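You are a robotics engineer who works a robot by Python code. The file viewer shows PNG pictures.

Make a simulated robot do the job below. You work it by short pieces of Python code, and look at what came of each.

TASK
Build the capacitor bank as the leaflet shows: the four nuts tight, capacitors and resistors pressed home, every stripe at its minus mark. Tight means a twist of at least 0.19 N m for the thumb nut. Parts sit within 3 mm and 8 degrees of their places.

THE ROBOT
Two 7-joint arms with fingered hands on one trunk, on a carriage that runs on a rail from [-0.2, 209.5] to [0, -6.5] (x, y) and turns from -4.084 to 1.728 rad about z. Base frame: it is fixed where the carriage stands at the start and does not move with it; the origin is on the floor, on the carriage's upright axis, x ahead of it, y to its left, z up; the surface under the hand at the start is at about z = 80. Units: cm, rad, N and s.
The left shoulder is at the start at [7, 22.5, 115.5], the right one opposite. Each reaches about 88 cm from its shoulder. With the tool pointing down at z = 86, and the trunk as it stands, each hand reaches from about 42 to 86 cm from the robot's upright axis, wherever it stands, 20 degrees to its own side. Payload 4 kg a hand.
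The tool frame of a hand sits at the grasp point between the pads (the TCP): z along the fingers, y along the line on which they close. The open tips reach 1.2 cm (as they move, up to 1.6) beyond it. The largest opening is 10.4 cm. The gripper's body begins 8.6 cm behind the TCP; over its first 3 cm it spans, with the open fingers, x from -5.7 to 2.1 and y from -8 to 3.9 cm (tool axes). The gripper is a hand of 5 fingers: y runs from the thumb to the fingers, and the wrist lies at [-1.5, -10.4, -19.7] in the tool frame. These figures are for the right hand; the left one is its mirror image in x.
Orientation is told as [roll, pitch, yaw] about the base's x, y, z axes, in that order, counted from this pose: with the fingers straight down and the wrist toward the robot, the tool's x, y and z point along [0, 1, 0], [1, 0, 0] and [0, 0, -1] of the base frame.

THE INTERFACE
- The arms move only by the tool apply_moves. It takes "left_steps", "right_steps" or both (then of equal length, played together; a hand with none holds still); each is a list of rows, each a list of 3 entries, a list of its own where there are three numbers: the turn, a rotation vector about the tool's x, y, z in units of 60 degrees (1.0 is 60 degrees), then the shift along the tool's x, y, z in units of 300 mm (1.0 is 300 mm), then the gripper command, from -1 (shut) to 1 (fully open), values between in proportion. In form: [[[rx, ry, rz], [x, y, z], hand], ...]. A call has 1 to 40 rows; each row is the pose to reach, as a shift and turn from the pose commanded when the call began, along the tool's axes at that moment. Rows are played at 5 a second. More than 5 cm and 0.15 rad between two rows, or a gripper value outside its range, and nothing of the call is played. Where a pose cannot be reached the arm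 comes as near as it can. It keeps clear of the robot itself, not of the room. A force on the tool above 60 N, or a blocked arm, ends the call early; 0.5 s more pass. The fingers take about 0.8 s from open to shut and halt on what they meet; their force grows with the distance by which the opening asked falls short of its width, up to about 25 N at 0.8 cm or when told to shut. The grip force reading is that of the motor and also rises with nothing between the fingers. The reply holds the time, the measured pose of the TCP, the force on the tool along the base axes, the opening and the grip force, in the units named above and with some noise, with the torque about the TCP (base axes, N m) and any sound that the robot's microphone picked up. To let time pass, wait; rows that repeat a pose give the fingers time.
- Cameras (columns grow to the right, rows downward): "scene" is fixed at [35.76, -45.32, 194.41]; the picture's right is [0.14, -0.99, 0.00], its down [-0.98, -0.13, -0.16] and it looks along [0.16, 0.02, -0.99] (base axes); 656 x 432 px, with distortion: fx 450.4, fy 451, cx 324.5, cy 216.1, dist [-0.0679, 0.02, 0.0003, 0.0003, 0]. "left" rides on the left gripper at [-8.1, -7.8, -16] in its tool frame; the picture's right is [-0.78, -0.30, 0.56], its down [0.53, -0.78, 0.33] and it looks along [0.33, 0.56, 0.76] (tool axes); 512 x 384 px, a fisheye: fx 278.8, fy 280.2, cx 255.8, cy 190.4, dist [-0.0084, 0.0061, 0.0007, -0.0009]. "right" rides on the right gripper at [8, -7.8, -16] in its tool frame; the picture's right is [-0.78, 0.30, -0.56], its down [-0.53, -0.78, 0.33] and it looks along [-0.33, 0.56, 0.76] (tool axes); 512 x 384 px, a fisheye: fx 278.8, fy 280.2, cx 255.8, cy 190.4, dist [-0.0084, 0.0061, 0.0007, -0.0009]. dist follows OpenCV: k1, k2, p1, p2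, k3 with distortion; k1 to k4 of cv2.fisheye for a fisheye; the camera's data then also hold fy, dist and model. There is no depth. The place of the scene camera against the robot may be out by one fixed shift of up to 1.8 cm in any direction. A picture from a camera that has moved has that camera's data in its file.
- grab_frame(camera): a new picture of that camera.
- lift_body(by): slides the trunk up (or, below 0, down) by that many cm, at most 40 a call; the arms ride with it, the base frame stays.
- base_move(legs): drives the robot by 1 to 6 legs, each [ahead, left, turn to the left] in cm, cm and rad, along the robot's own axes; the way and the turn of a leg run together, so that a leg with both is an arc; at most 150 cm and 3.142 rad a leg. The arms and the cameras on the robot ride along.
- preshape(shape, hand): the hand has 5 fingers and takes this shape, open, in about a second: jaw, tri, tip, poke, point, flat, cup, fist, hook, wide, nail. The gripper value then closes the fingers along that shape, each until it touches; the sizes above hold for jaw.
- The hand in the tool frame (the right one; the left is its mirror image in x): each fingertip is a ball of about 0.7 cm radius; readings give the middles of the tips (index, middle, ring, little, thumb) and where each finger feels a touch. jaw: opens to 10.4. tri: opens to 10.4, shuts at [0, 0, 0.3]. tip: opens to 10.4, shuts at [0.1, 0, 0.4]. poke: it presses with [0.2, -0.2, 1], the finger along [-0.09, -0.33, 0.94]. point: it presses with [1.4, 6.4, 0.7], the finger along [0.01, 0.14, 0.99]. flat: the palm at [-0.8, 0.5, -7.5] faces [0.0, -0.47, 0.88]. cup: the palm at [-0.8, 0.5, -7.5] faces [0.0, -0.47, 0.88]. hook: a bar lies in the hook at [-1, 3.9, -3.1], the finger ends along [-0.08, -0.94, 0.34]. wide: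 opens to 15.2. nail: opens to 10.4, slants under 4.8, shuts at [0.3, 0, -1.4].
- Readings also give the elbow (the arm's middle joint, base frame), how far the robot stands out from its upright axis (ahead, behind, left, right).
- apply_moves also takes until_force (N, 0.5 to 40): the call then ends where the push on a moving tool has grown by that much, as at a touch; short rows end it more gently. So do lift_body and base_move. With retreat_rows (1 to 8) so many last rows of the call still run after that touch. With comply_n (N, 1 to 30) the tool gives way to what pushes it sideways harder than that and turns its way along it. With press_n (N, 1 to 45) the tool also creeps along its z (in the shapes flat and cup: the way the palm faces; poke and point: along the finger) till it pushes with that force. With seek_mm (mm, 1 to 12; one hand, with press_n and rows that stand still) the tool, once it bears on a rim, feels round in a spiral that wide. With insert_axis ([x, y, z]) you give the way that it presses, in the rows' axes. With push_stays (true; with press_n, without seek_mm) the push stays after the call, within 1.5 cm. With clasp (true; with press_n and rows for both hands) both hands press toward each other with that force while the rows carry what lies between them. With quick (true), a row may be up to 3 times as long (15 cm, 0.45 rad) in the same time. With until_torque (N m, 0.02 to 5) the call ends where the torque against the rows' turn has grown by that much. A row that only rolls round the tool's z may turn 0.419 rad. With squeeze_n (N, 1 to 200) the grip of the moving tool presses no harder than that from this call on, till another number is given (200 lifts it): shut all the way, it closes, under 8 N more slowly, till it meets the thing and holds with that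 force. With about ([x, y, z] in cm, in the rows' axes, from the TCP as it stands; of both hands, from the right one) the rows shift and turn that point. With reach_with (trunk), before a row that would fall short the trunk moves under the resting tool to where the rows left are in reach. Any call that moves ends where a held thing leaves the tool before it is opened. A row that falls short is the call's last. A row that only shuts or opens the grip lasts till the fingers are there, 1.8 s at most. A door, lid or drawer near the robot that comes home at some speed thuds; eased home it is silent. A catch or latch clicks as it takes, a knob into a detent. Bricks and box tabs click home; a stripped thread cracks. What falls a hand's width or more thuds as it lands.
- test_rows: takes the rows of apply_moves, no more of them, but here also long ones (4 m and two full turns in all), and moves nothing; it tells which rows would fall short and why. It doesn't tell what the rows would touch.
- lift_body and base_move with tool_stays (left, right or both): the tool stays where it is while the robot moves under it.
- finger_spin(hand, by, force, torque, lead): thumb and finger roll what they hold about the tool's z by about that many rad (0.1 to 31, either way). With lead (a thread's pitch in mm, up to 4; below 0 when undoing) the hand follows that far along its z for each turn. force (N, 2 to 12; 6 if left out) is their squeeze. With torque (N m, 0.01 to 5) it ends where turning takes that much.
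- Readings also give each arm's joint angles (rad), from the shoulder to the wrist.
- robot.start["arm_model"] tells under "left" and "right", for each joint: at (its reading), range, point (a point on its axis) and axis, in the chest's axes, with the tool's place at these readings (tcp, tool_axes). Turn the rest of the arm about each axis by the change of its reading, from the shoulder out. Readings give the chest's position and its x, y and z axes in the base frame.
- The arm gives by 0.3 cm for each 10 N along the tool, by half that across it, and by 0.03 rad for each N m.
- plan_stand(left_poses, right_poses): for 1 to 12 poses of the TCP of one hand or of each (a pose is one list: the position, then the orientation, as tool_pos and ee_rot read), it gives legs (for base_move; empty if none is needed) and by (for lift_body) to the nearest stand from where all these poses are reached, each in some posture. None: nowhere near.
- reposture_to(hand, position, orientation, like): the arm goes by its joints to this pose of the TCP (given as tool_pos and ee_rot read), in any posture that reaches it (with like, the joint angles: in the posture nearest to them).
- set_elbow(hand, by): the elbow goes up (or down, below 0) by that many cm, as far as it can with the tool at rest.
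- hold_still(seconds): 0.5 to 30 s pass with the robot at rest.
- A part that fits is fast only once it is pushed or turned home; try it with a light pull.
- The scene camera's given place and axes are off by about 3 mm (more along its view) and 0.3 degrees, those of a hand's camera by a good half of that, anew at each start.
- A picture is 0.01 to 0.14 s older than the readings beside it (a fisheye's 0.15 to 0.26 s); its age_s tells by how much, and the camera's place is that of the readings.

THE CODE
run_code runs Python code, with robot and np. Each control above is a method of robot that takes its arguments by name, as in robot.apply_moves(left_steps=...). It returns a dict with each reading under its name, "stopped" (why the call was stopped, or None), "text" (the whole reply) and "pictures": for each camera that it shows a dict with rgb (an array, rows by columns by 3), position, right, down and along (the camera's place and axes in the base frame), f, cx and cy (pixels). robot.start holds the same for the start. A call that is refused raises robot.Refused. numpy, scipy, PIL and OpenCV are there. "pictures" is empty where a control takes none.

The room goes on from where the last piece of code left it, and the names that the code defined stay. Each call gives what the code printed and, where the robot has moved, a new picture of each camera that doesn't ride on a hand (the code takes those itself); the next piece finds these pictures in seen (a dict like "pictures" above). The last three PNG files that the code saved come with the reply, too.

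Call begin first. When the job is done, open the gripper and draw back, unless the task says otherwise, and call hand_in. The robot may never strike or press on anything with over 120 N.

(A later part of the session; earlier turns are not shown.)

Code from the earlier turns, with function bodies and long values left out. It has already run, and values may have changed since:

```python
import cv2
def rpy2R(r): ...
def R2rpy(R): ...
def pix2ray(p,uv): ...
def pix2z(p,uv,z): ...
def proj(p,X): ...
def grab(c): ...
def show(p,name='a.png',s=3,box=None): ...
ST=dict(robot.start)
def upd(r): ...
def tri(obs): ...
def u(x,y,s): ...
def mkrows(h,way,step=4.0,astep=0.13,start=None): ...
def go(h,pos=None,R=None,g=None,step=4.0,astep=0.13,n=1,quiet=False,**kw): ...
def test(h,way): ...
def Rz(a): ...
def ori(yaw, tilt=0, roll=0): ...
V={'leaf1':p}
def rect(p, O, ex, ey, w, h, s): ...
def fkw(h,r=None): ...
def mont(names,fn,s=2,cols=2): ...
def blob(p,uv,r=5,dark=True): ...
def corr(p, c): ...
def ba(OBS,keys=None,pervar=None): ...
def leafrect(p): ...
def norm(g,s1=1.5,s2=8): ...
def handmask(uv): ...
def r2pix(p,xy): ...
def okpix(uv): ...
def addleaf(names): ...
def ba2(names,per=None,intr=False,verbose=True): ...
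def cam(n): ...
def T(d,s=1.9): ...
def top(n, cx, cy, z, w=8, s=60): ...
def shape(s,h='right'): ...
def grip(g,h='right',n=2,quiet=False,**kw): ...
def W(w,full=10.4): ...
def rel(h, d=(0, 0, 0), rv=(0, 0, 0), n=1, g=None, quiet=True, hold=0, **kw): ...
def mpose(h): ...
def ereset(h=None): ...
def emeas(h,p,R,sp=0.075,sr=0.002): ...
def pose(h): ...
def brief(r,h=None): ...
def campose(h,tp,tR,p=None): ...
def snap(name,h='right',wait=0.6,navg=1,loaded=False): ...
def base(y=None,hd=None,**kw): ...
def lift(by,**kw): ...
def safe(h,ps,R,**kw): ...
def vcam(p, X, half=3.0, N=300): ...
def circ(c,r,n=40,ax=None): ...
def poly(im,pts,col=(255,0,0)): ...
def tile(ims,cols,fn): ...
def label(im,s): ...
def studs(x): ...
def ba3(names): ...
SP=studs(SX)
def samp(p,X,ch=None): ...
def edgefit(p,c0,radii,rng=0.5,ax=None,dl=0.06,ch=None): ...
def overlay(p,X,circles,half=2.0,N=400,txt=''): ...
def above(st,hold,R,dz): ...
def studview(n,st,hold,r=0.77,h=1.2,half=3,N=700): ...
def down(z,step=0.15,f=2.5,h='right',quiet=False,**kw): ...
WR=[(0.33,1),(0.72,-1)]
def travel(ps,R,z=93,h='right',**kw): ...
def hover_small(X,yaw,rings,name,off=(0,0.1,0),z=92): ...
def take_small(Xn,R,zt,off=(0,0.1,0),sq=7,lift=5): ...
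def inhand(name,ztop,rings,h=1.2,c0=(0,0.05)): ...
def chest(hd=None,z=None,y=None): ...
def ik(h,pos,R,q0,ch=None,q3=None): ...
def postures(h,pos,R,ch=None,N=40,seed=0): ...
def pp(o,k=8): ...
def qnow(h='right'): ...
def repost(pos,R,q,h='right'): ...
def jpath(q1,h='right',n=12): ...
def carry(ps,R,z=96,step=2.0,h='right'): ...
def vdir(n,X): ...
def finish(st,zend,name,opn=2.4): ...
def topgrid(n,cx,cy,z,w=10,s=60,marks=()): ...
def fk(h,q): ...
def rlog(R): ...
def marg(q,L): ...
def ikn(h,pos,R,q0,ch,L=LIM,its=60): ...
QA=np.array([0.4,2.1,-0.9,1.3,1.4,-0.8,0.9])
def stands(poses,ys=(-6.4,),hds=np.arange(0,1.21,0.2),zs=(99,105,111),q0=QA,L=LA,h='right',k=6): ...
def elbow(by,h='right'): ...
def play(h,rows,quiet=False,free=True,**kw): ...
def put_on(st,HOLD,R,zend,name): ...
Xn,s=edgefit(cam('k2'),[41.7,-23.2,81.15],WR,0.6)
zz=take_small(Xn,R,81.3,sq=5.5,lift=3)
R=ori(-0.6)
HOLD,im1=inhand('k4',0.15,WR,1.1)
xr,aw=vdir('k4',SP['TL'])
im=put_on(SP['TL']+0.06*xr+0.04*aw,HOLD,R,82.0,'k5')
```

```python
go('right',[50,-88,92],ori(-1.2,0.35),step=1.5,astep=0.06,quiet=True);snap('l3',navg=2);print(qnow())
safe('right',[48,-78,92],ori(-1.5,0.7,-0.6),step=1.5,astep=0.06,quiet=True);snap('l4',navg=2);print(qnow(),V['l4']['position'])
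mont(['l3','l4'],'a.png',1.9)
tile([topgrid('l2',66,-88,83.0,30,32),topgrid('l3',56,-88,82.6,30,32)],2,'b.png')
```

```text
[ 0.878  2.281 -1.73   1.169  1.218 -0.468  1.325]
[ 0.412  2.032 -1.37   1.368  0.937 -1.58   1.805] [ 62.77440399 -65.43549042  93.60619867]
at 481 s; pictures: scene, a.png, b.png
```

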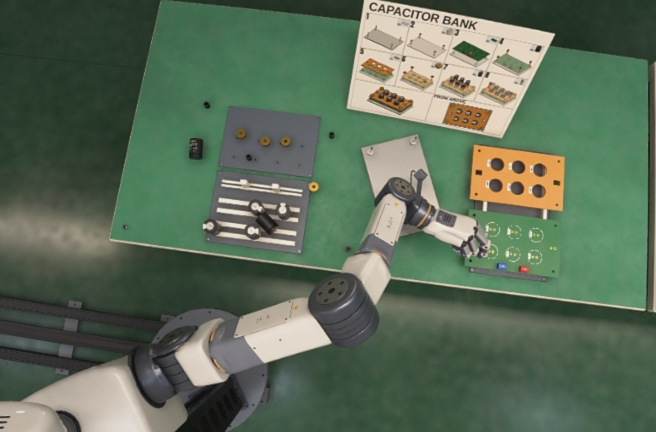

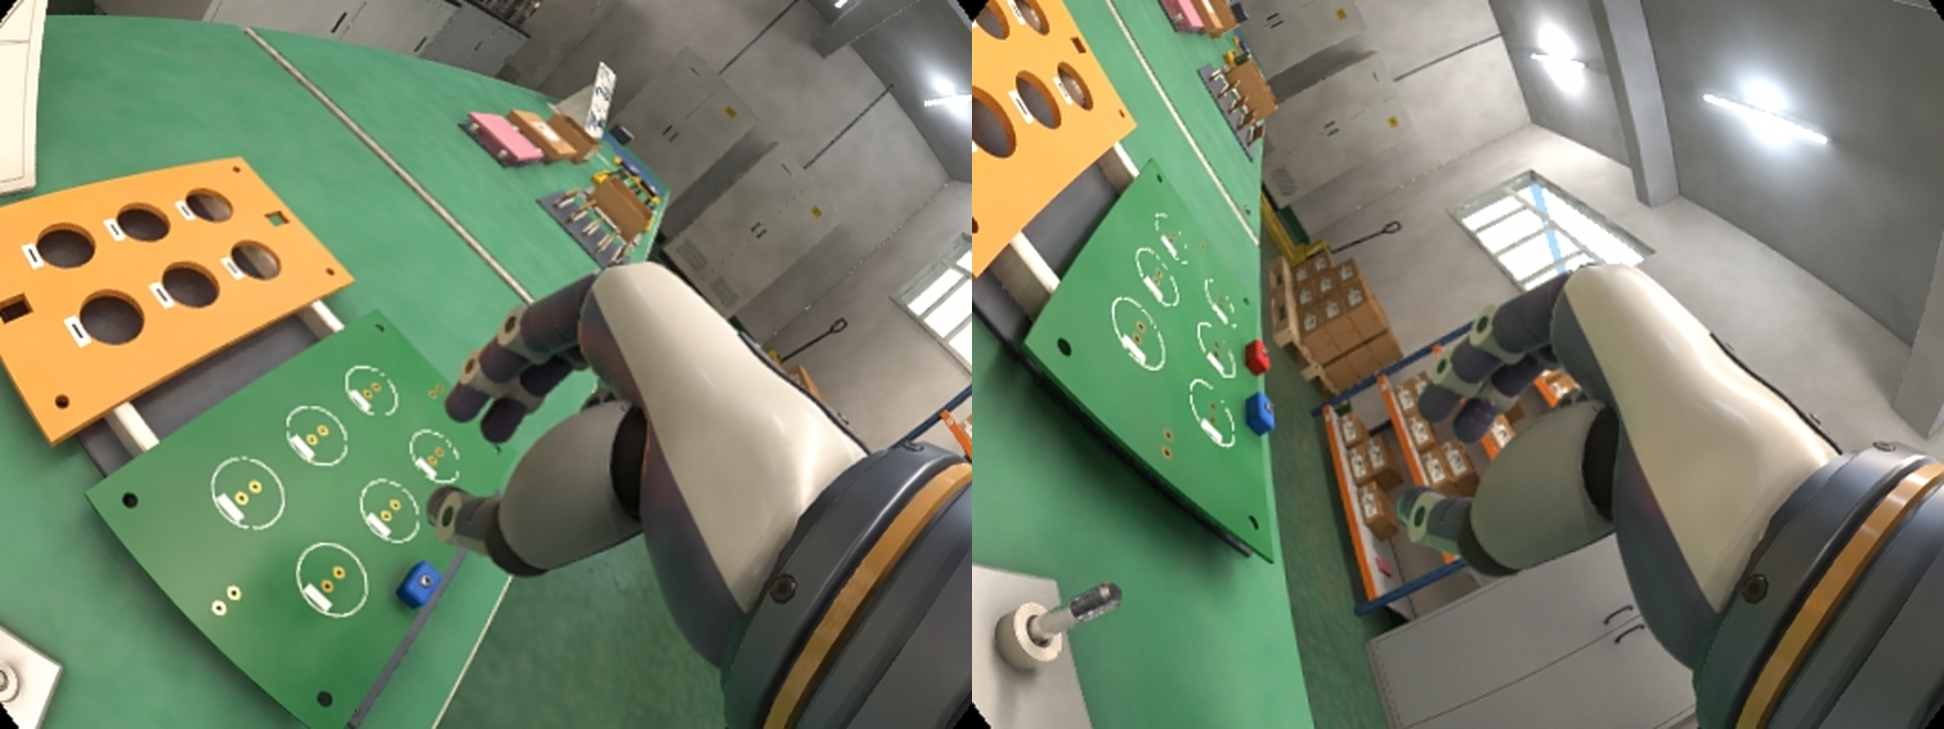

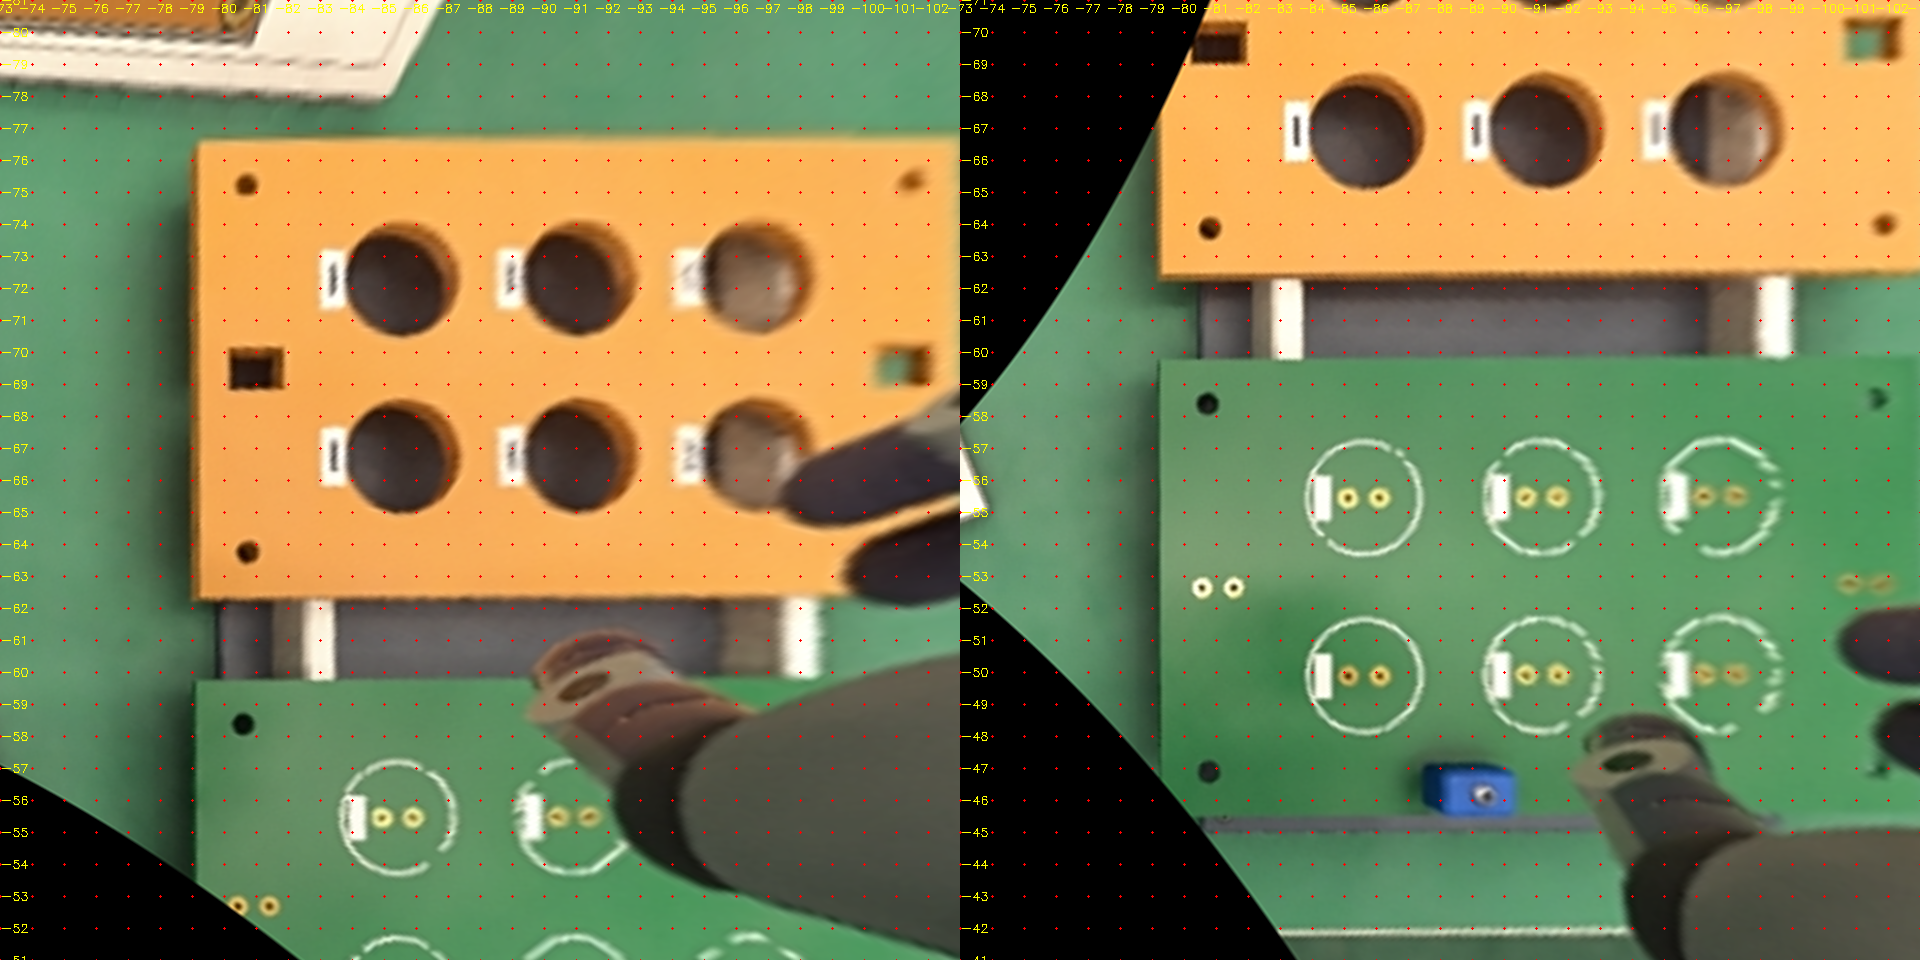

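```python
go('right',[52,-72,97],ori(-0.6,0.0,-0.2),step=1.5,astep=0.06,quiet=True);print(qnow(),ST['right_elbow'])
for s_ in ['point','poke','wide']:
    shape(s_);upd(robot.hold_still(seconds=1));print(ST['right_fingertips'],ST['right_gripper_width']);snap('s_'+s_,wait=0)
for g in (1.0,0.9,0.8,0.7):
    grip(g,n=4,squeeze_n=200)
grip(1.0,n=4)
mont(['s_point','s_poke','s_wide'],'a.png',1.25,3)
```

```text
[ 0.899  2.454 -1.351  1.473  1.689 -0.834  0.358] [15.96, -50.75, 121.06]
point 0.0 [[1.3, 6.5, -0.1], [-1.01, -0.8, -5.23], [-2.48, -0.93, -5.96], [-3.58, -0.96, -6.05], [2.64, 3.93, -2.5]]
[[1.44, 6.35, 0.03], [-1.05, -0.72, -5.73], [-2.47, -0.92, -6.26], [-3.73, -1.01, -6.66], [1.78, 3.07, -2.72]] 0.0
poke 0.0 [[0.07, 0.71, 0.53], [-0.9, -0.34, -4.58], [-2.47, -0.76, -4.95], [-3.99, -0.97, -5.52], [1.1, 0.09, -3.92]]
[[0.2, 0.13, 0.33], [-0.94, -0.44, -4.73], [-2.54, -0.74, -5.58], [-3.78, -0.95, -6.23], [0.62, -0.32, -4.1]] 0.0
wide 14.69 [[0.47, 7.77, -1.12], [-1.08, 8.05, -1.33], [-2.79, 7.99, -1.29], [-4.6, 6.96, -3.05], [-0.07, -8.03, -1.11]]
[[0.59, 8.3, -1.5], [-1.06, 8.41, -1.3], [-2.66, 8.34, -1.68], [-4.57, 7.69, -3.72], [0.01, -8.34, -1.55]] 15.16
w 15.16 f 0.0 [[0.59, 8.3, -1.5], [-1.06, 8.41, -1.3], [-2.66, 8.34, -1.68], [-4.57, 7.69, -3.72], [0.01, -8.34, -1.55]] [-1.0, 1.3, -0.1] {}
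w 14.47 f 0.1 [[0.64, 7.92, -1.15], [-1.12, 7.94, -1.03], [-2.68, 8.03, -1.26], [-4.44, 7.21, -3.18], [-0.01, -7.88, -1.19]] [-0.3, 0.1, 0.6] {}
w 13.7 f 0.1 [[0.53, 7.5, -0.83], [-1.06, 7.53, -0.74], [-2.74, 7.63, -1.06], [-4.27, 7.17, -2.97], [0.05, -7.55, -0.83]] [-0.4, -0.3, -0.3] {}
w 13.03 f 0.0 [[0.55, 7.05, -0.51], [-1.07, 7.15, -0.49], [-2.73, 7.19, -0.65], [-4.34, 6.9, -2.78], [-0.02, -7.15, -0.51]] [-0.2, 1.5, -0.2] {}
w 15.18 f 0.1 [[0.5, 8.18, -1.41], [-1.13, 8.27, -1.29], [-2.68, 8.26, -1.69], [-4.61, 7.84, -3.72], [-0.07, -8.38, -1.49]] [0.7, -1.1, -0.3] {}
at 500 s; pictures: scene, a.png
```

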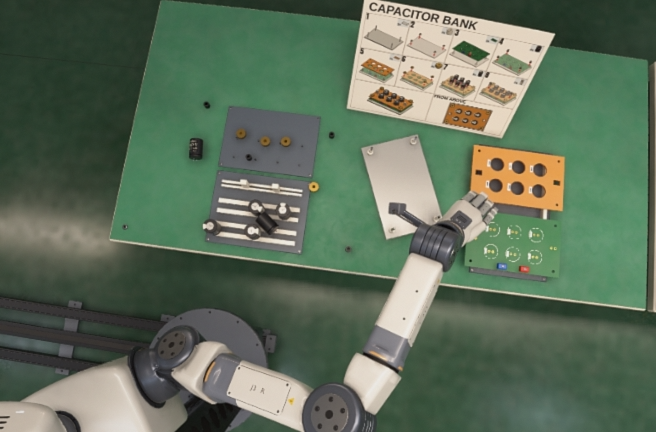

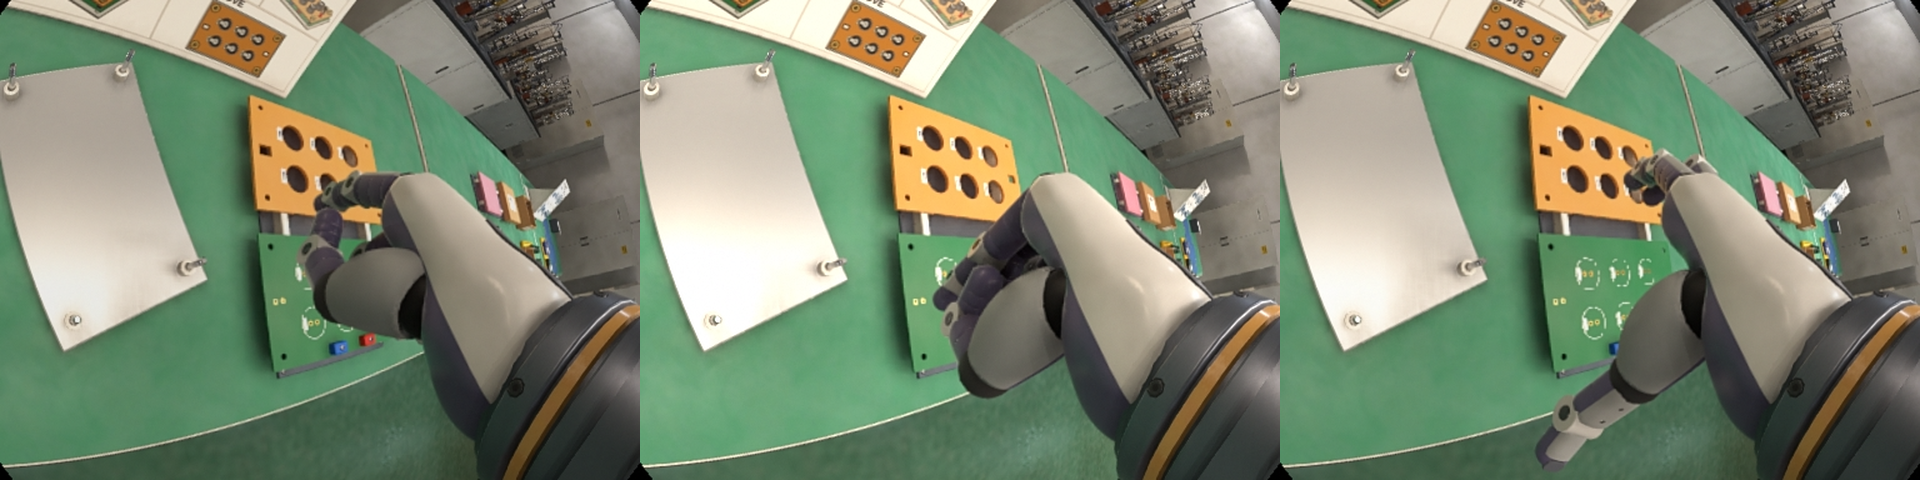

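```python
def toolplane(n,x=0.3,s=45):
    p=cam(n);im=np.ascontiguousarray(rect(p,p['tp']+p['tR']@np.array([x,-11,-10]),p['tR'][:,1],p['tR'][:,2],22,12,s))
    for y in range(-10,11):
        for z in range(-9,2): cv2.circle(im,(int((y+11)*s),int((z+10)*s)),2 if (y%5 or z%5) else 4,(255,0,0),-1)
    for t in p['tips'][[0,4]]: cv2.circle(im,(int((t[1]+11)*s),int((t[2]+10)*s)),int(0.7*s),(255,255,0),1)
    return im
grip(0.9,n=4);snap('s_w2')
tile([toolplane('s_w2',0.3),toolplane('s_w2',1.2)],1,'a.png')
```

```text
w 14.3 f 0.1 [[0.56, 7.92, -0.94], [-1.13, 7.92, -1.03], [-2.68, 7.94, -1.45], [-4.52, 7.46, -3.35], [0.01, -8.02, -1.11]] [-0.7, 0.7, 0.0] {}
at 502 s; pictures: scene, a.png
```

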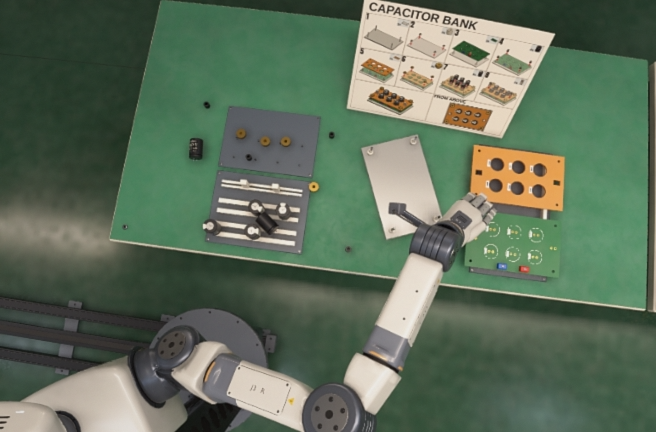

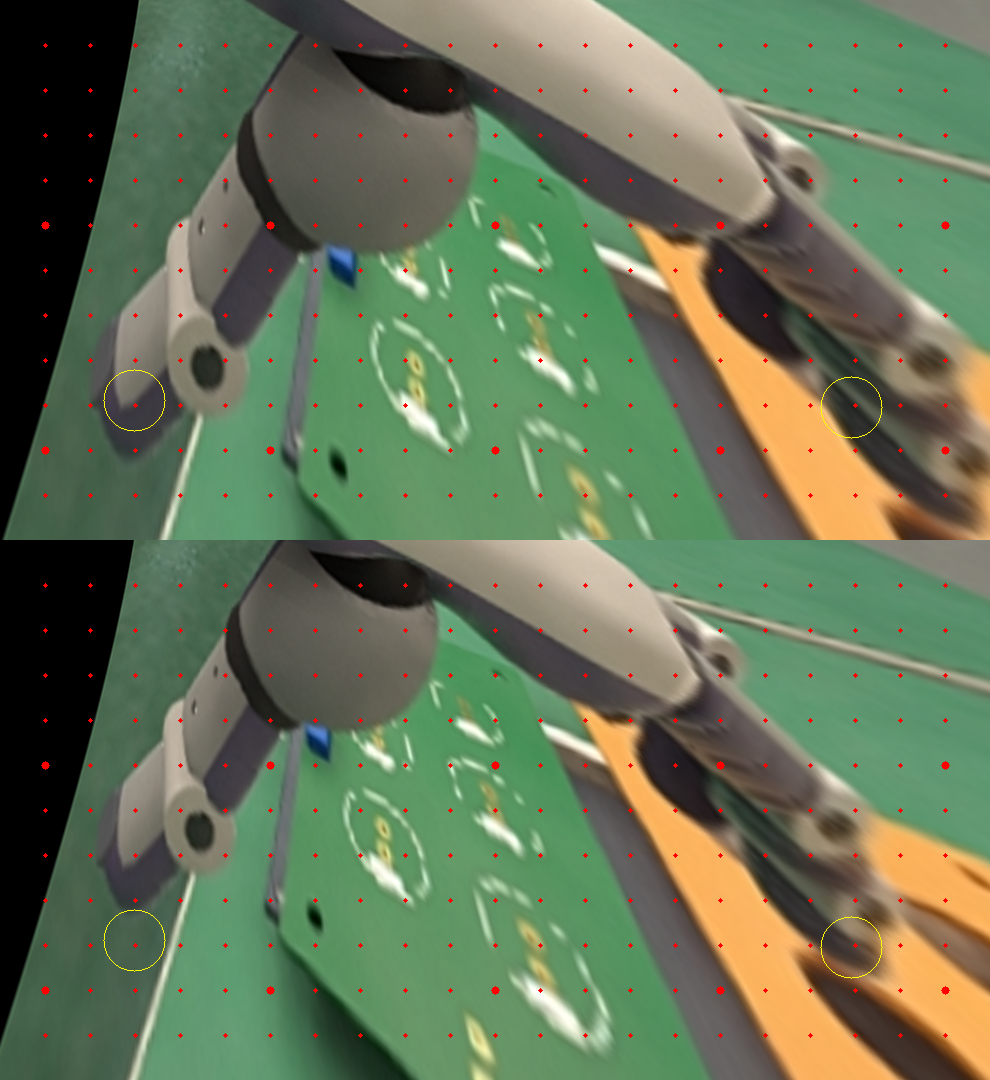

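```python
def holefit(n,X,r,rng=0.6): 
    p=cam(n);Y,s=edgefit(p,X,[(r,1)],rng);return Y,s
def multi(X,r,names,rng=0.6):
    obs=[]
    for n in names:
        uv=proj(cam(n),X)
        if not(8<uv[0]<504 and 8<uv[1]<376): continue
        Y,s=holefit(n,X,r,rng)
        if s>3.5: obs.append((cam(n),proj(cam(n),Y)));print('   ',n,Y.round(2),round(s,1))
    if len(obs)>1: Y,e=tri(obs);print(Y.round(2),e);return Y
for X in [(58.4,-80.7,82.6),(46.9,-80.75,82.6),(58.5,-101.6,82.6)]: multi(np.array(X),0.33,['l2','l3','l4','s_wide','s_w2','c4'])
for X in [(63.8,-80.7,83),(75.3,-80.7,83),(63.9,-101.6,83),(75.3,-101.6,83)]: multi(np.array(X),0.33,['l1','l2','l3','s_wide','c3','c4'])
tile([vcam(cam('l4'),[58.5,-80,82.3],3,600)[0],vcam(cam('l3'),[61,-82,82.3],3,600)[0],vcam(cam('c4'),[61,-81,82.3],3,600)[0]],3,'a.png')
```

```text
l2 [ 58.38 -80.85  82.6 ] 7.9
    l3 [ 58.37 -80.74  82.6 ] 8.2
    l4 [ 58.51 -80.69  82.6 ] 8.3
    s_wide [ 58.41 -80.72  82.6 ] 5.8
    s_w2 [ 58.41 -80.72  82.6 ] 5.8
    c4 [ 58.49 -80.9   82.6 ] 5.6
[ 58.43 -80.81  82.55] [0.08, 0.07, 0.05, 0.04, 0.04, 0.11]
    l3 [ 46.87 -80.78  82.6 ] 6.1
    l4 [ 46.98 -80.8   82.6 ] 5.7
    s_wide [ 46.84 -80.8   82.6 ] 6.2
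    s_w2 [ 46.84 -80.79  82.6 ] 6.3
    c4 [ 46.88 -81.04  82.6 ] 4.4
[ 46.88 -80.83  82.6 ] [0.05, 0.06, 0.05, 0.06, 0.13]
    l3 [  58.57 -101.67   82.6 ] 4.5
    l4 [  58.56 -101.35   82.6 ] 5.0
[  58.55 -101.74   82.51] [0.05, 0.05]
    l1 [ 63.17 -81.31  83.  ] 3.7
    l2 [ 63.74 -80.74  83.  ] 8.9
    l3 [ 63.66 -80.67  83.  ] 9.5
    s_wide [ 63.7  -80.63  83.  ] 7.1
    c3 [ 63.95 -80.75  83.  ] 7.0
    c4 [ 63.81 -80.58  83.  ] 6.9
[ 63.66 -80.71  83.1 ] [0.64, 0.06, 0.08, 0.13, 0.29, 0.22]
    l1 [ 75.33 -80.62  83.  ] 7.3
    l2 [ 75.21 -80.72  83.  ] 7.9
    s_wide [ 75.19 -80.63  83.  ] 6.3
    c3 [ 75.42 -80.6   83.  ] 7.0
    c4 [ 75.22 -80.52  83.  ] 7.2
[ 75.46 -80.88  82.72] [0.04, 0.02, 0.03, 0.08, 0.07]
    l2 [  64.26 -101.07   83.  ] 3.7
    l3 [  63.76 -101.35   83.  ] 6.5
    s_wide [  63.76 -101.34   83.  ] 4.3
    c3 [  64.1 -101.5   83. ] 4.7
    c4 [  63.91 -101.31   83.  ] 4.3
[  64.04 -101.73   82.75] [0.36, 0.14, 0.17, 0.12, 0.14]
    l1 [  75.51 -101.5    83.  ] 5.5
    l2 [  75.36 -101.48   83.  ] 5.0
    l3 [  75.15 -101.3    83.  ] 5.9
    s_wide [  75.3  -101.29   83.  ] 4.4
    c3 [  75.49 -101.44   83.  ] 5.1
    c4 [  75.32 -101.24   83.  ] 4.3
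[  75.53 -101.76   82.77] [0.08, 0.05, 0.11, 0.07, 0.06, 0.07]
at 502 s; pictures: a.png
```

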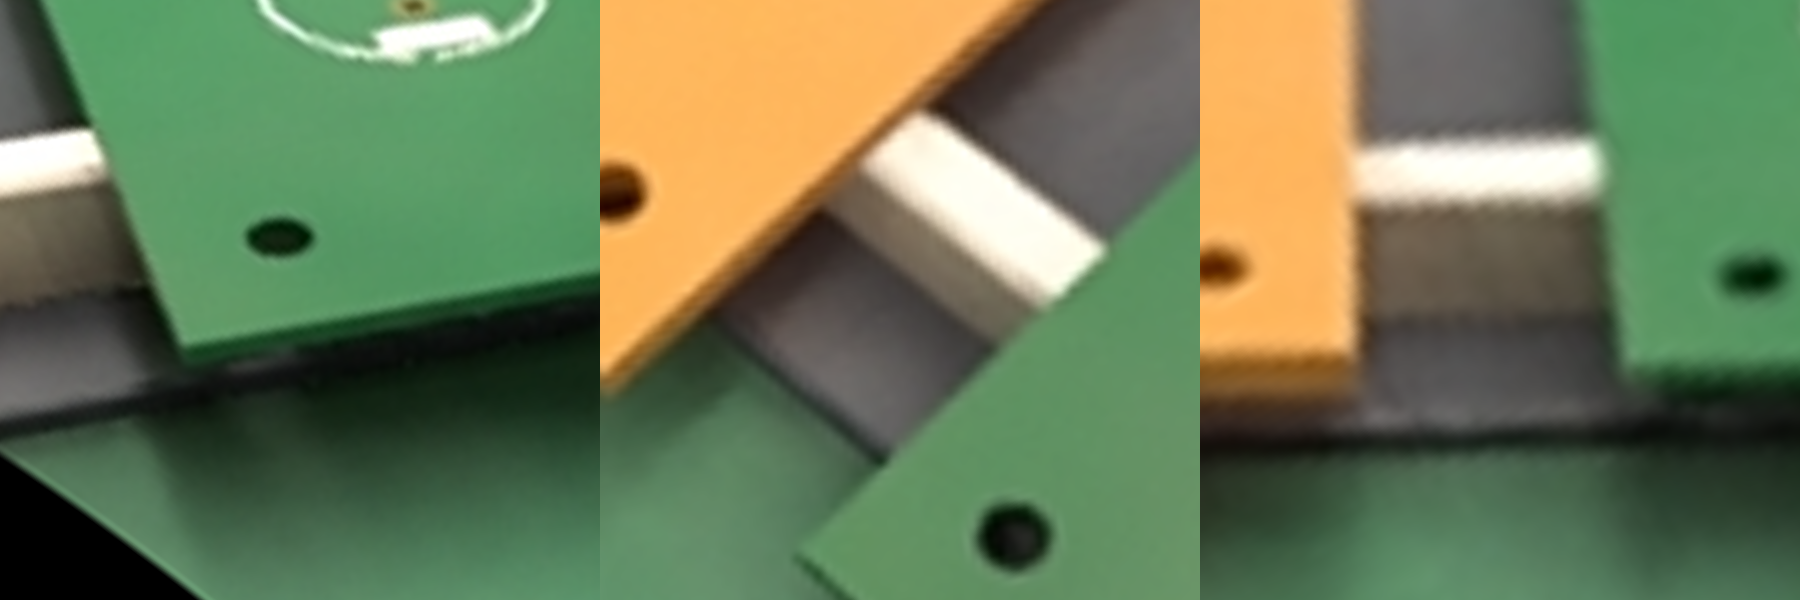

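```python
shape('tip');grip(W(3.2),quiet=True)
base(hd=0.25,tool_stays='right');print(qnow(),ST['right_elbow'])
safe('right',[44,-86,91],ori(-0.25,0.85),step=1.5,astep=0.06);snap('m1',navg=2);print(qnow(),ST['right_elbow'],V['m1']['position'])
show(V['m1'],'a.png',2.5)
```

```text
tip 10.42 [[0.15, 5.93, 0.19], [-0.86, -0.28, -4.51], [-2.48, -0.62, -5.01], [-3.7, -0.75, -5.55], [0.27, -6.08, 0.14]]
t=508.6 | l [34.32, 39.95, 108.21] [-0.001, 0.002, 0.556] F[0.3, -0.1, -0.5] T[0.01, 0.02, -0.02] w10.38 g0.0 | r [52.86, -71.32, 97.02] [-0.202, -0.003, -0.59] F[-0.1, -0.6, 0.7] T[-0.05, -0.01, 0.01] w2.97 g0.0  
[0.14, -6.41, 0.263] [0.08, -6.47, 105.11]
[ 0.492  2.108 -0.744  1.511  1.538 -0.951  0.574] [14.32, -57.0, 120.01]
t=513.2 | r [43.82, -86.0, 90.95] [0.003, -0.849, -0.254] F[-0.6, -0.8, -0.3] T[-0.02, 0.01, -0.03] w2.97 g0.0  
[ 2.274  2.3   -1.686  1.171  2.185 -0.698 -1.166] [3.88, -56.45, 90.89] [ 29.23014243 -73.99331961  95.72326721]
at 514 s; pictures: scene, a.png
```

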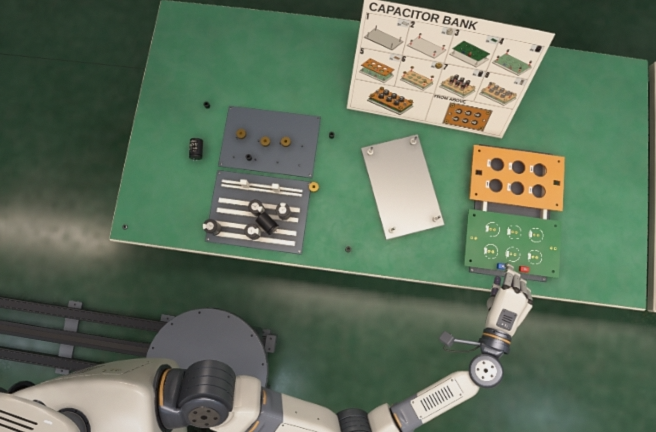

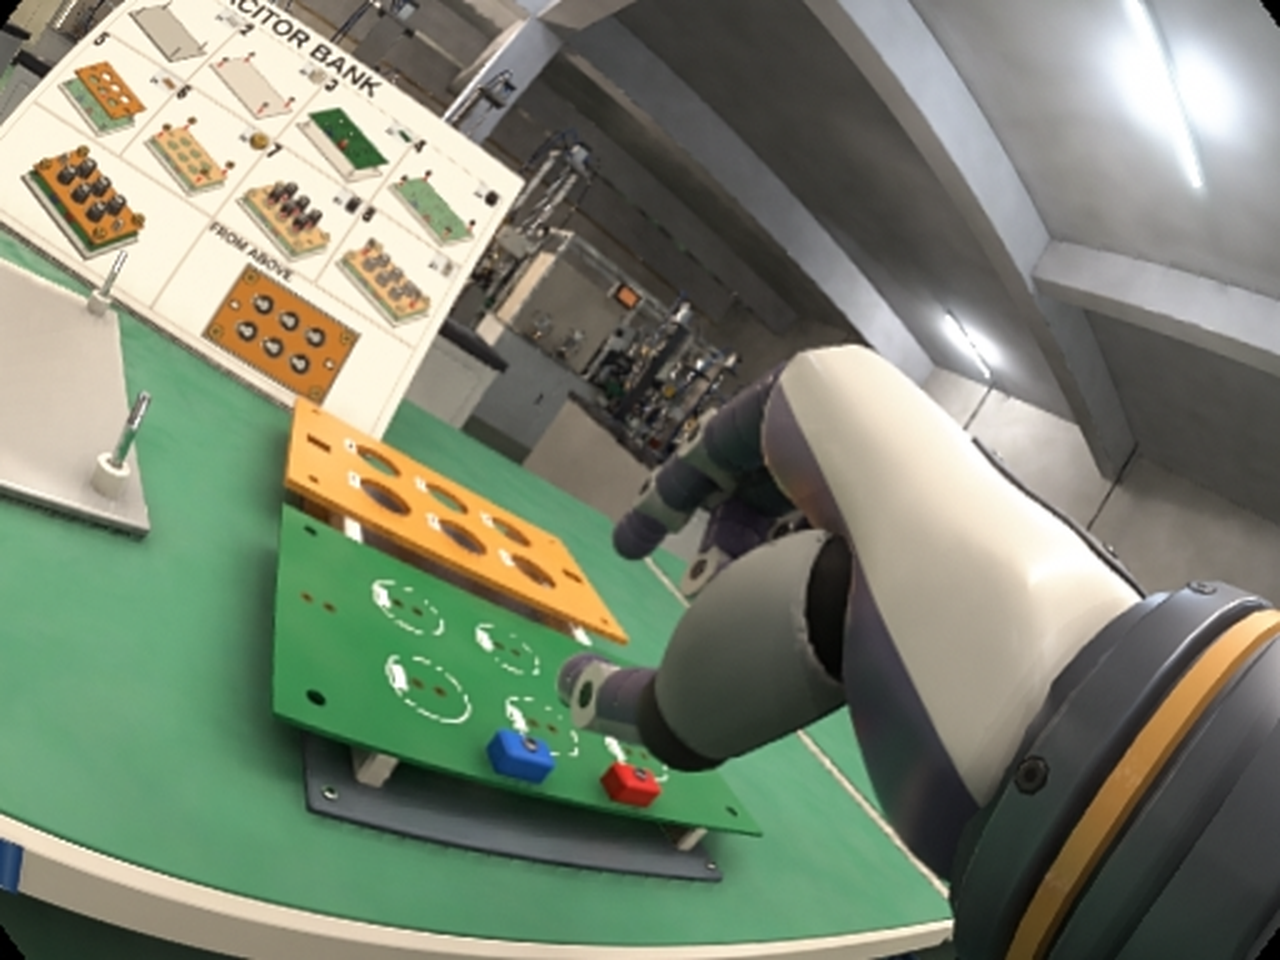

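```python
p=cam('m1')
print(pix2z(p,u(356,780,2.5),80.45),pix2z(p,u(380,787,2.5),80.45),pix2z(p,u(678,847,2.5),80.45),pix2z(p,u(692,850,2.5),80.45))
print('stand corners',pix2z(p,u(307,806,2.5),80.45),pix2z(p,u(722,875,2.5),80.45))
print('blue top',tri([(p,u(529,743,2.5)),(cam('l3'),u(426,580,1.9)),(cam('l2'),u(1548-972,714,1.9))]))
tile([topgrid('m1',47,-91,83.55,10,60),topgrid('l3',47,-91,83.55,10,60),topgrid('l2',47,-91,83.55,10,60)],3,'a.png')
Rt=ori(-1.57)
stands([([46.4,-88.6,90],Rt),([46.4,-88.6,83.8],Rt),([41.5,-83.4,83.8],ori(-1.83))],hds=(0.1,0.2,0.3,0.4,0.5),zs=(102,105),q0=QA);
```

```text
[ 45.73933564 -83.1432532   80.45      ] [ 45.74040174 -84.06034486  80.45      ] [ 45.88350949 -99.19481316  80.45      ] [  45.80013057 -100.14226154   80.45      ]
stand corners [ 43.89635304 -81.21507415  80.45      ] [  44.23933153 -101.24191189   80.45      ]
blue top (array([ 46.48448498, -88.60617614,  83.76369238]), [0.06, 0.05, 0.11])
m0.39 y-6.4 hd0.10 z102 [[-0.46, 2.02, -0.2, 0.83, 1.76, -1.05, 1.13, 20.0, -58.0, 114.0], [-0.58, 1.99, -0.22, 0.87, 1.78, -0.92, 1.22, 21.0, -58.0, 112.0], [-0.24, 2.06, -0.51, 1.24, 1.63, -1.08, 1.69, 18.0, -58.0, 116.0]]
m0.38 y-6.4 hd0.50 z105 [[0.82, 2.04, -1.48, 0.81, 1.68, -0.98, 1.01, 23.0, -55.0, 114.0], [1.0, 1.98, -1.67, 0.83, 1.59, -0.9, 1.09, 23.0, -56.0, 111.0], [0.76, 2.16, -1.64, 1.22, 1.57, -0.95, 1.59, 21.0, -54.0, 117.0]]
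m0.38 y-6.4 hd0.10 z105 [[-0.51, 2.01, -0.22, 0.86, 1.77, -0.99, 1.18, 21.0, -58.0, 116.0], [-0.67, 1.98, -0.19, 0.87, 1.79, -0.87, 1.26, 22.0, -58.0, 114.0], [-0.32, 2.04, -0.49, 1.24, 1.62, -1.02, 1.73, 18.0, -58.0, 118.0]]
m0.37 y-6.4 hd0.50 z102 [[0.78, 2.06, -1.4, 0.79, 1.68, -1.03, 0.97, 23.0, -55.0, 112.0], [0.92, 2.01, -1.57, 0.83, 1.61, -0.95, 1.06, 23.0, -55.0, 110.0], [0.74, 2.2, -1.57, 1.22, 1.59, -1.0, 1.54, 20.0, -54.0, 116.0]]
m0.36 y-6.4 hd0.20 z102 [[-0.16, 2.0, -0.56, 0.86, 1.8, -1.01, 1.11, 21.0, -57.0, 115.0], [-0.28, 1.96, -0.59, 0.9, 1.84, -0.87, 1.19, 22.0, -57.0, 113.0], [0.01, 2.07, -0.82, 1.27, 1.65, -1.02, 1.66, 19.0, -57.0, 117.0]]
m0.36 y-6.4 hd0.40 z102 [[0.5, 2.01, -1.18, 0.84, 1.73, -1.01, 1.03, 22.0, -56.0, 114.0], [0.52, 1.96, -1.32, 0.88, 1.75, -0.89, 1.12, 23.0, -56.0, 112.0], [0.49, 2.14, -1.37, 1.25, 1.64, -0.98, 1.59, 20.0, -55.0, 117.0]]
at 514 s; pictures: a.png
```

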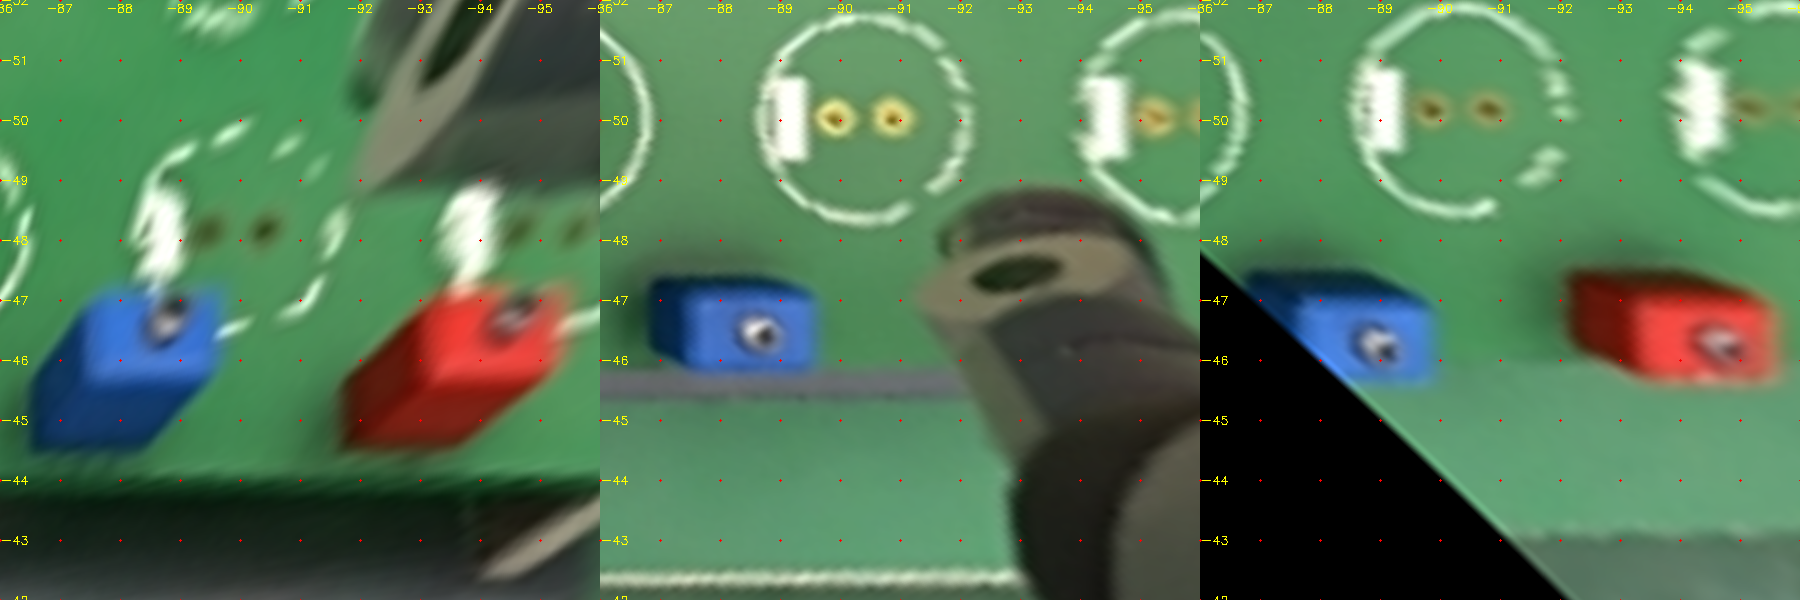

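```python
go('right',[44,-82,95],ori(-0.6,0.4),step=1.0,astep=0.05,quiet=True);print(qnow(),ST['right_elbow'])
safe('right',[46.4,-86,93],Rt,step=1.0,astep=0.05,quiet=True);print(qnow(),ST['right_elbow'])
safe('right',[46.45,-88.55,86.8],Rt,step=0.6,quiet=True);print(qnow(),ST['right_elbow'])
snap('m2');tile([topgrid('m2',47,-90,83.65,10,60)],1,'a.png')
```

```text
[ 0.84   2.314 -1.414  1.552  1.847 -0.157  0.255] [4.23, -55.87, 119.7]
[-0.278  2.229 -1.     1.049  2.34  -0.731  1.045] [26.35, -51.61, 123.38]
[-0.368  2.072 -0.92   0.927  2.285 -0.686  1.061] [26.85, -54.2, 118.48]
at 525 s; pictures: scene, a.png
```

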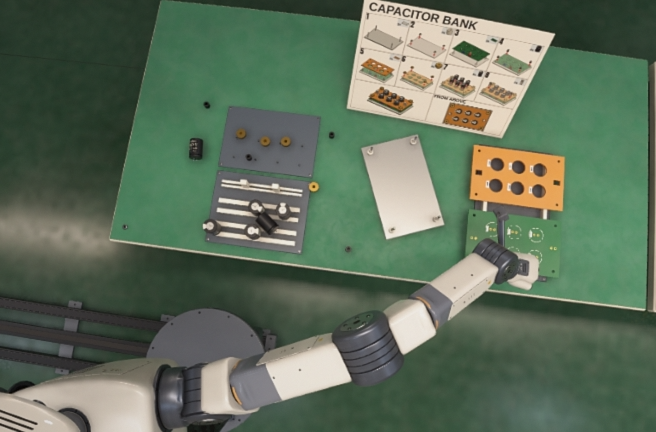

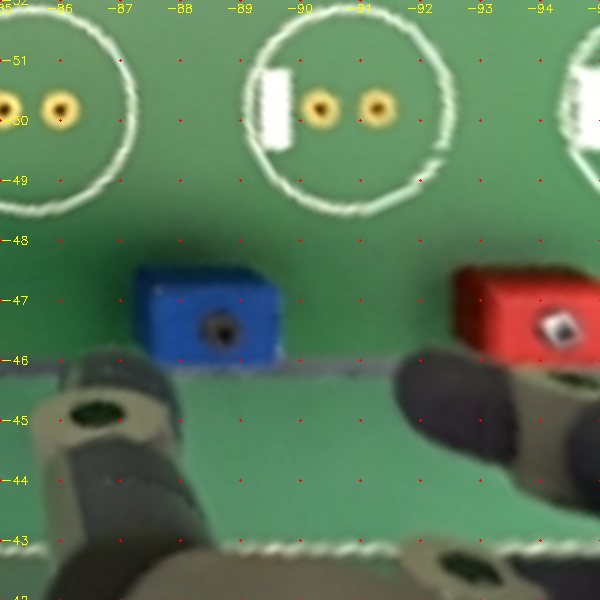

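```python
go('right',[46.55,-88.65,84.6],Rt,step=0.4,until_force=3,quiet=True)
r=down(83.6,0.07,2.2)
if r['stopped']: rel('right',(0,0,0.04))
grip(-1,n=3,squeeze_n=10)
p0,R_=pose('right');print(p0)
C0=np.array([52.7,-91.28,0]);C1=np.array([49.2,-88.0,0]);th=-0.3
def bpose(s):
    Q=Rz(th*s);return C0+(C1-C0)*s+Q@(p0-C0),Q@R_
rows=mkrows('right',[bpose(s) for s in np.linspace(0,0.4,9)[1:]])
r=play('right',rows,until_force=6)
snap('m3');show(V['m3'],'a.png',2)
```

```text
t=530.0 STOP: stopped in row 15 (right hand): the force on the tool changed by as much as was asked; the commanded pose now lies on the row's line, as far along as the tool got | r [46.65, -88.67, 83.72] [0.0, 0.005, -1.575] F[-0.4, -0.5, 1.0] T[0.06, -0.03, 0.02] w3.38 g0.0  {'right_touch': [None, None, None, None, [0.38, -2.65, 1.24]]}
w 1.46 f 10.0 [[0.05, 1.4, 0.47], [-0.93, -0.36, -5.15], [-2.46, -0.7, -5.86], [-3.54, -0.76, -6.53], [0.0, -1.75, 0.36]] [0.2, 1.2, 0.0] {'right_touch': [[0.18, 0.99, 0.56], None, None, None, [-0.07, -1.24, 0.27]]}
[ 46.63874077 -88.65874077  83.76562962]
t=533.8 | r [45.43, -86.61, 83.83] [0.007, 0.0, -1.689] F[0.6, 0.4, 1.0] T[0.0, -0.01, 0.03] w1.44 g9.3  {'right_touch': [[0.08, 1.04, 0.47], None, None, None, [0.02, -1.23, 0.38]]}
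at 534 s; pictures: scene, a.png
```

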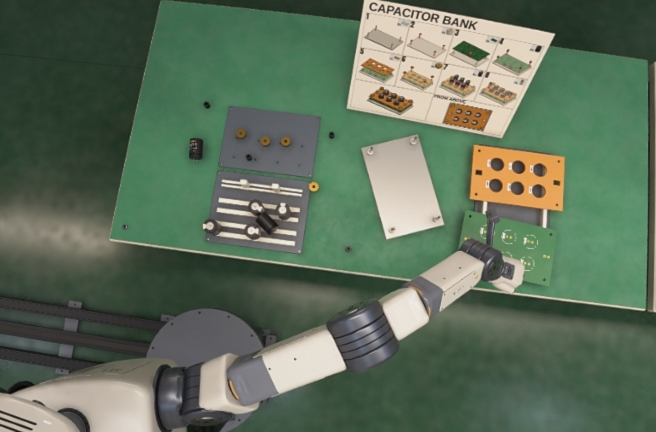

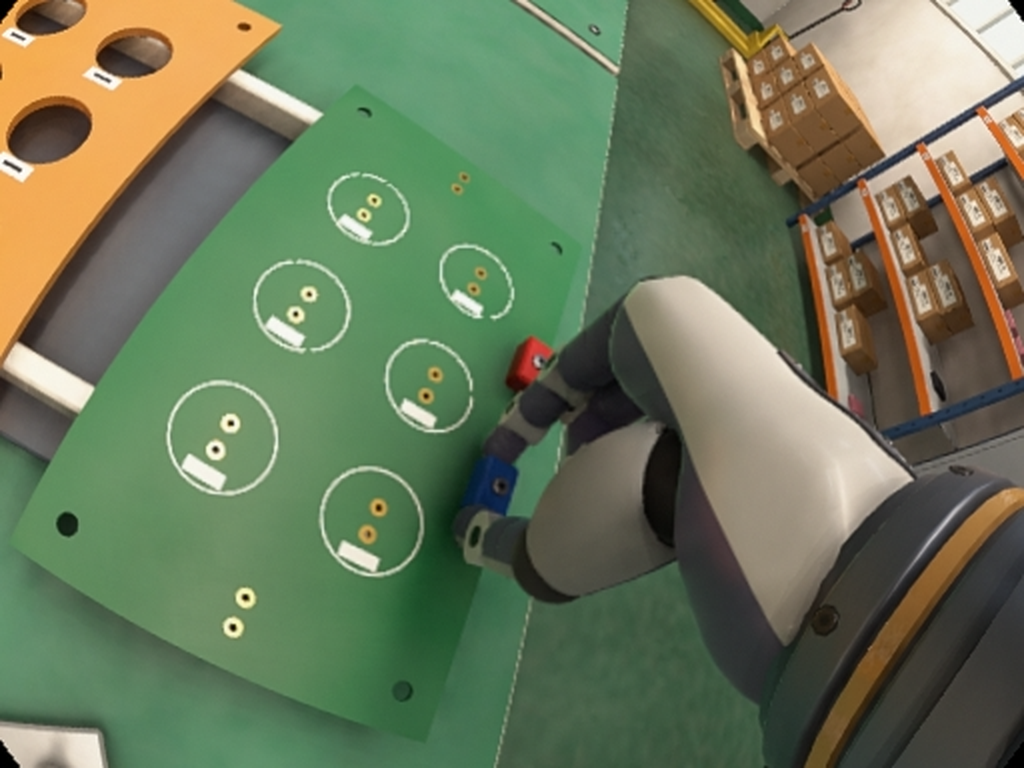

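```python
p=cam('m3')
hs=[(67,523),(402,691),(364,112),(557,247)]
pads=[(216,449),(231,423),(296,314),(310,294),(365,215),(375,200),(368,534),(379,508),(426,396),(436,374),(474,289),(481,273),(233,627),(246,597),(457,189),(464,177)]
H=np.array([edgefit(p,pix2z(p,u(x,y,2),82.55),[(0.35,1)],0.2)[0] for x,y in hs])
def redch(p): a=p['rgb'].astype(float);return a[...,0]
Pd=np.array([edgefit(p,pix2z(p,u(x,y,2),82.55),[(0.32,-1),(0.1,1)],0.2,ch=redch(p))[0] for x,y in pads])
cen=H.mean(0);eyb=(H[0]+H[1]-H[2]-H[3]);eyb/=np.linalg.norm(eyb);exb=np.cross(eyb,[0,0,1])
print(cen,np.arctan2(exb[1],exb[0]))
print(np.c_[(H-cen)@exb,(H-cen)@eyb].round(2).tolist());print(np.c_[(Pd-cen)@exb,(Pd-cen)@eyb].round(2).tolist())
print([(round(float((q-cen)@exb),2),round(float((q-cen)@eyb),2)) for q in [pix2z(p,u(*c_,2),82.55) for c_ in [(11,543),(425,742),(357,86)]]])
rows=mkrows('right',[bpose(s) for s in np.linspace(0.4,1,13)[1:]])
r=play('right',rows,until_force=6)
grip(W(3.2),n=3,quiet=True);go('right',pose('right')[0]+[0,0,5],None,step=0.6,quiet=True)
snap('m4');show(V['m4'],'a.png',2)
```

```text
[ 51.34680517 -89.85241459  82.55      ] -0.08925755431874605
[[5.79, 10.49], [-5.79, 10.49], [5.78, -10.42], [-5.78, -10.56]]
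[[2.8, 6.08], [2.8, 5.09], [2.82, 0.49], [2.8, -0.49], [2.81, -5.06], [2.82, -6.06], [-2.79, 6.07], [-2.78, 5.1], [-2.77, 0.51], [-2.77, -0.48], [-2.77, -5.08], [-2.77, -6.06], [0.02, 10.7], [0.01, 9.69], [0.02, -9.65], [0.02, -10.65]]
[(7.09, 11.94), (-7.16, 11.96), (7.02, -11.78)]
t=537.3 | r [44.19, -83.72, 83.73] [0.003, 0.003, -1.879] F[0.0, 0.3, 0.0] T[-0.02, 0.0, 0.03] w1.47 g9.6  {'right_touch': [[0.1, 1.09, 0.53], None, None, None, [0.12, -1.22, 0.23]]}
at 542 s; pictures: scene, a.png
```

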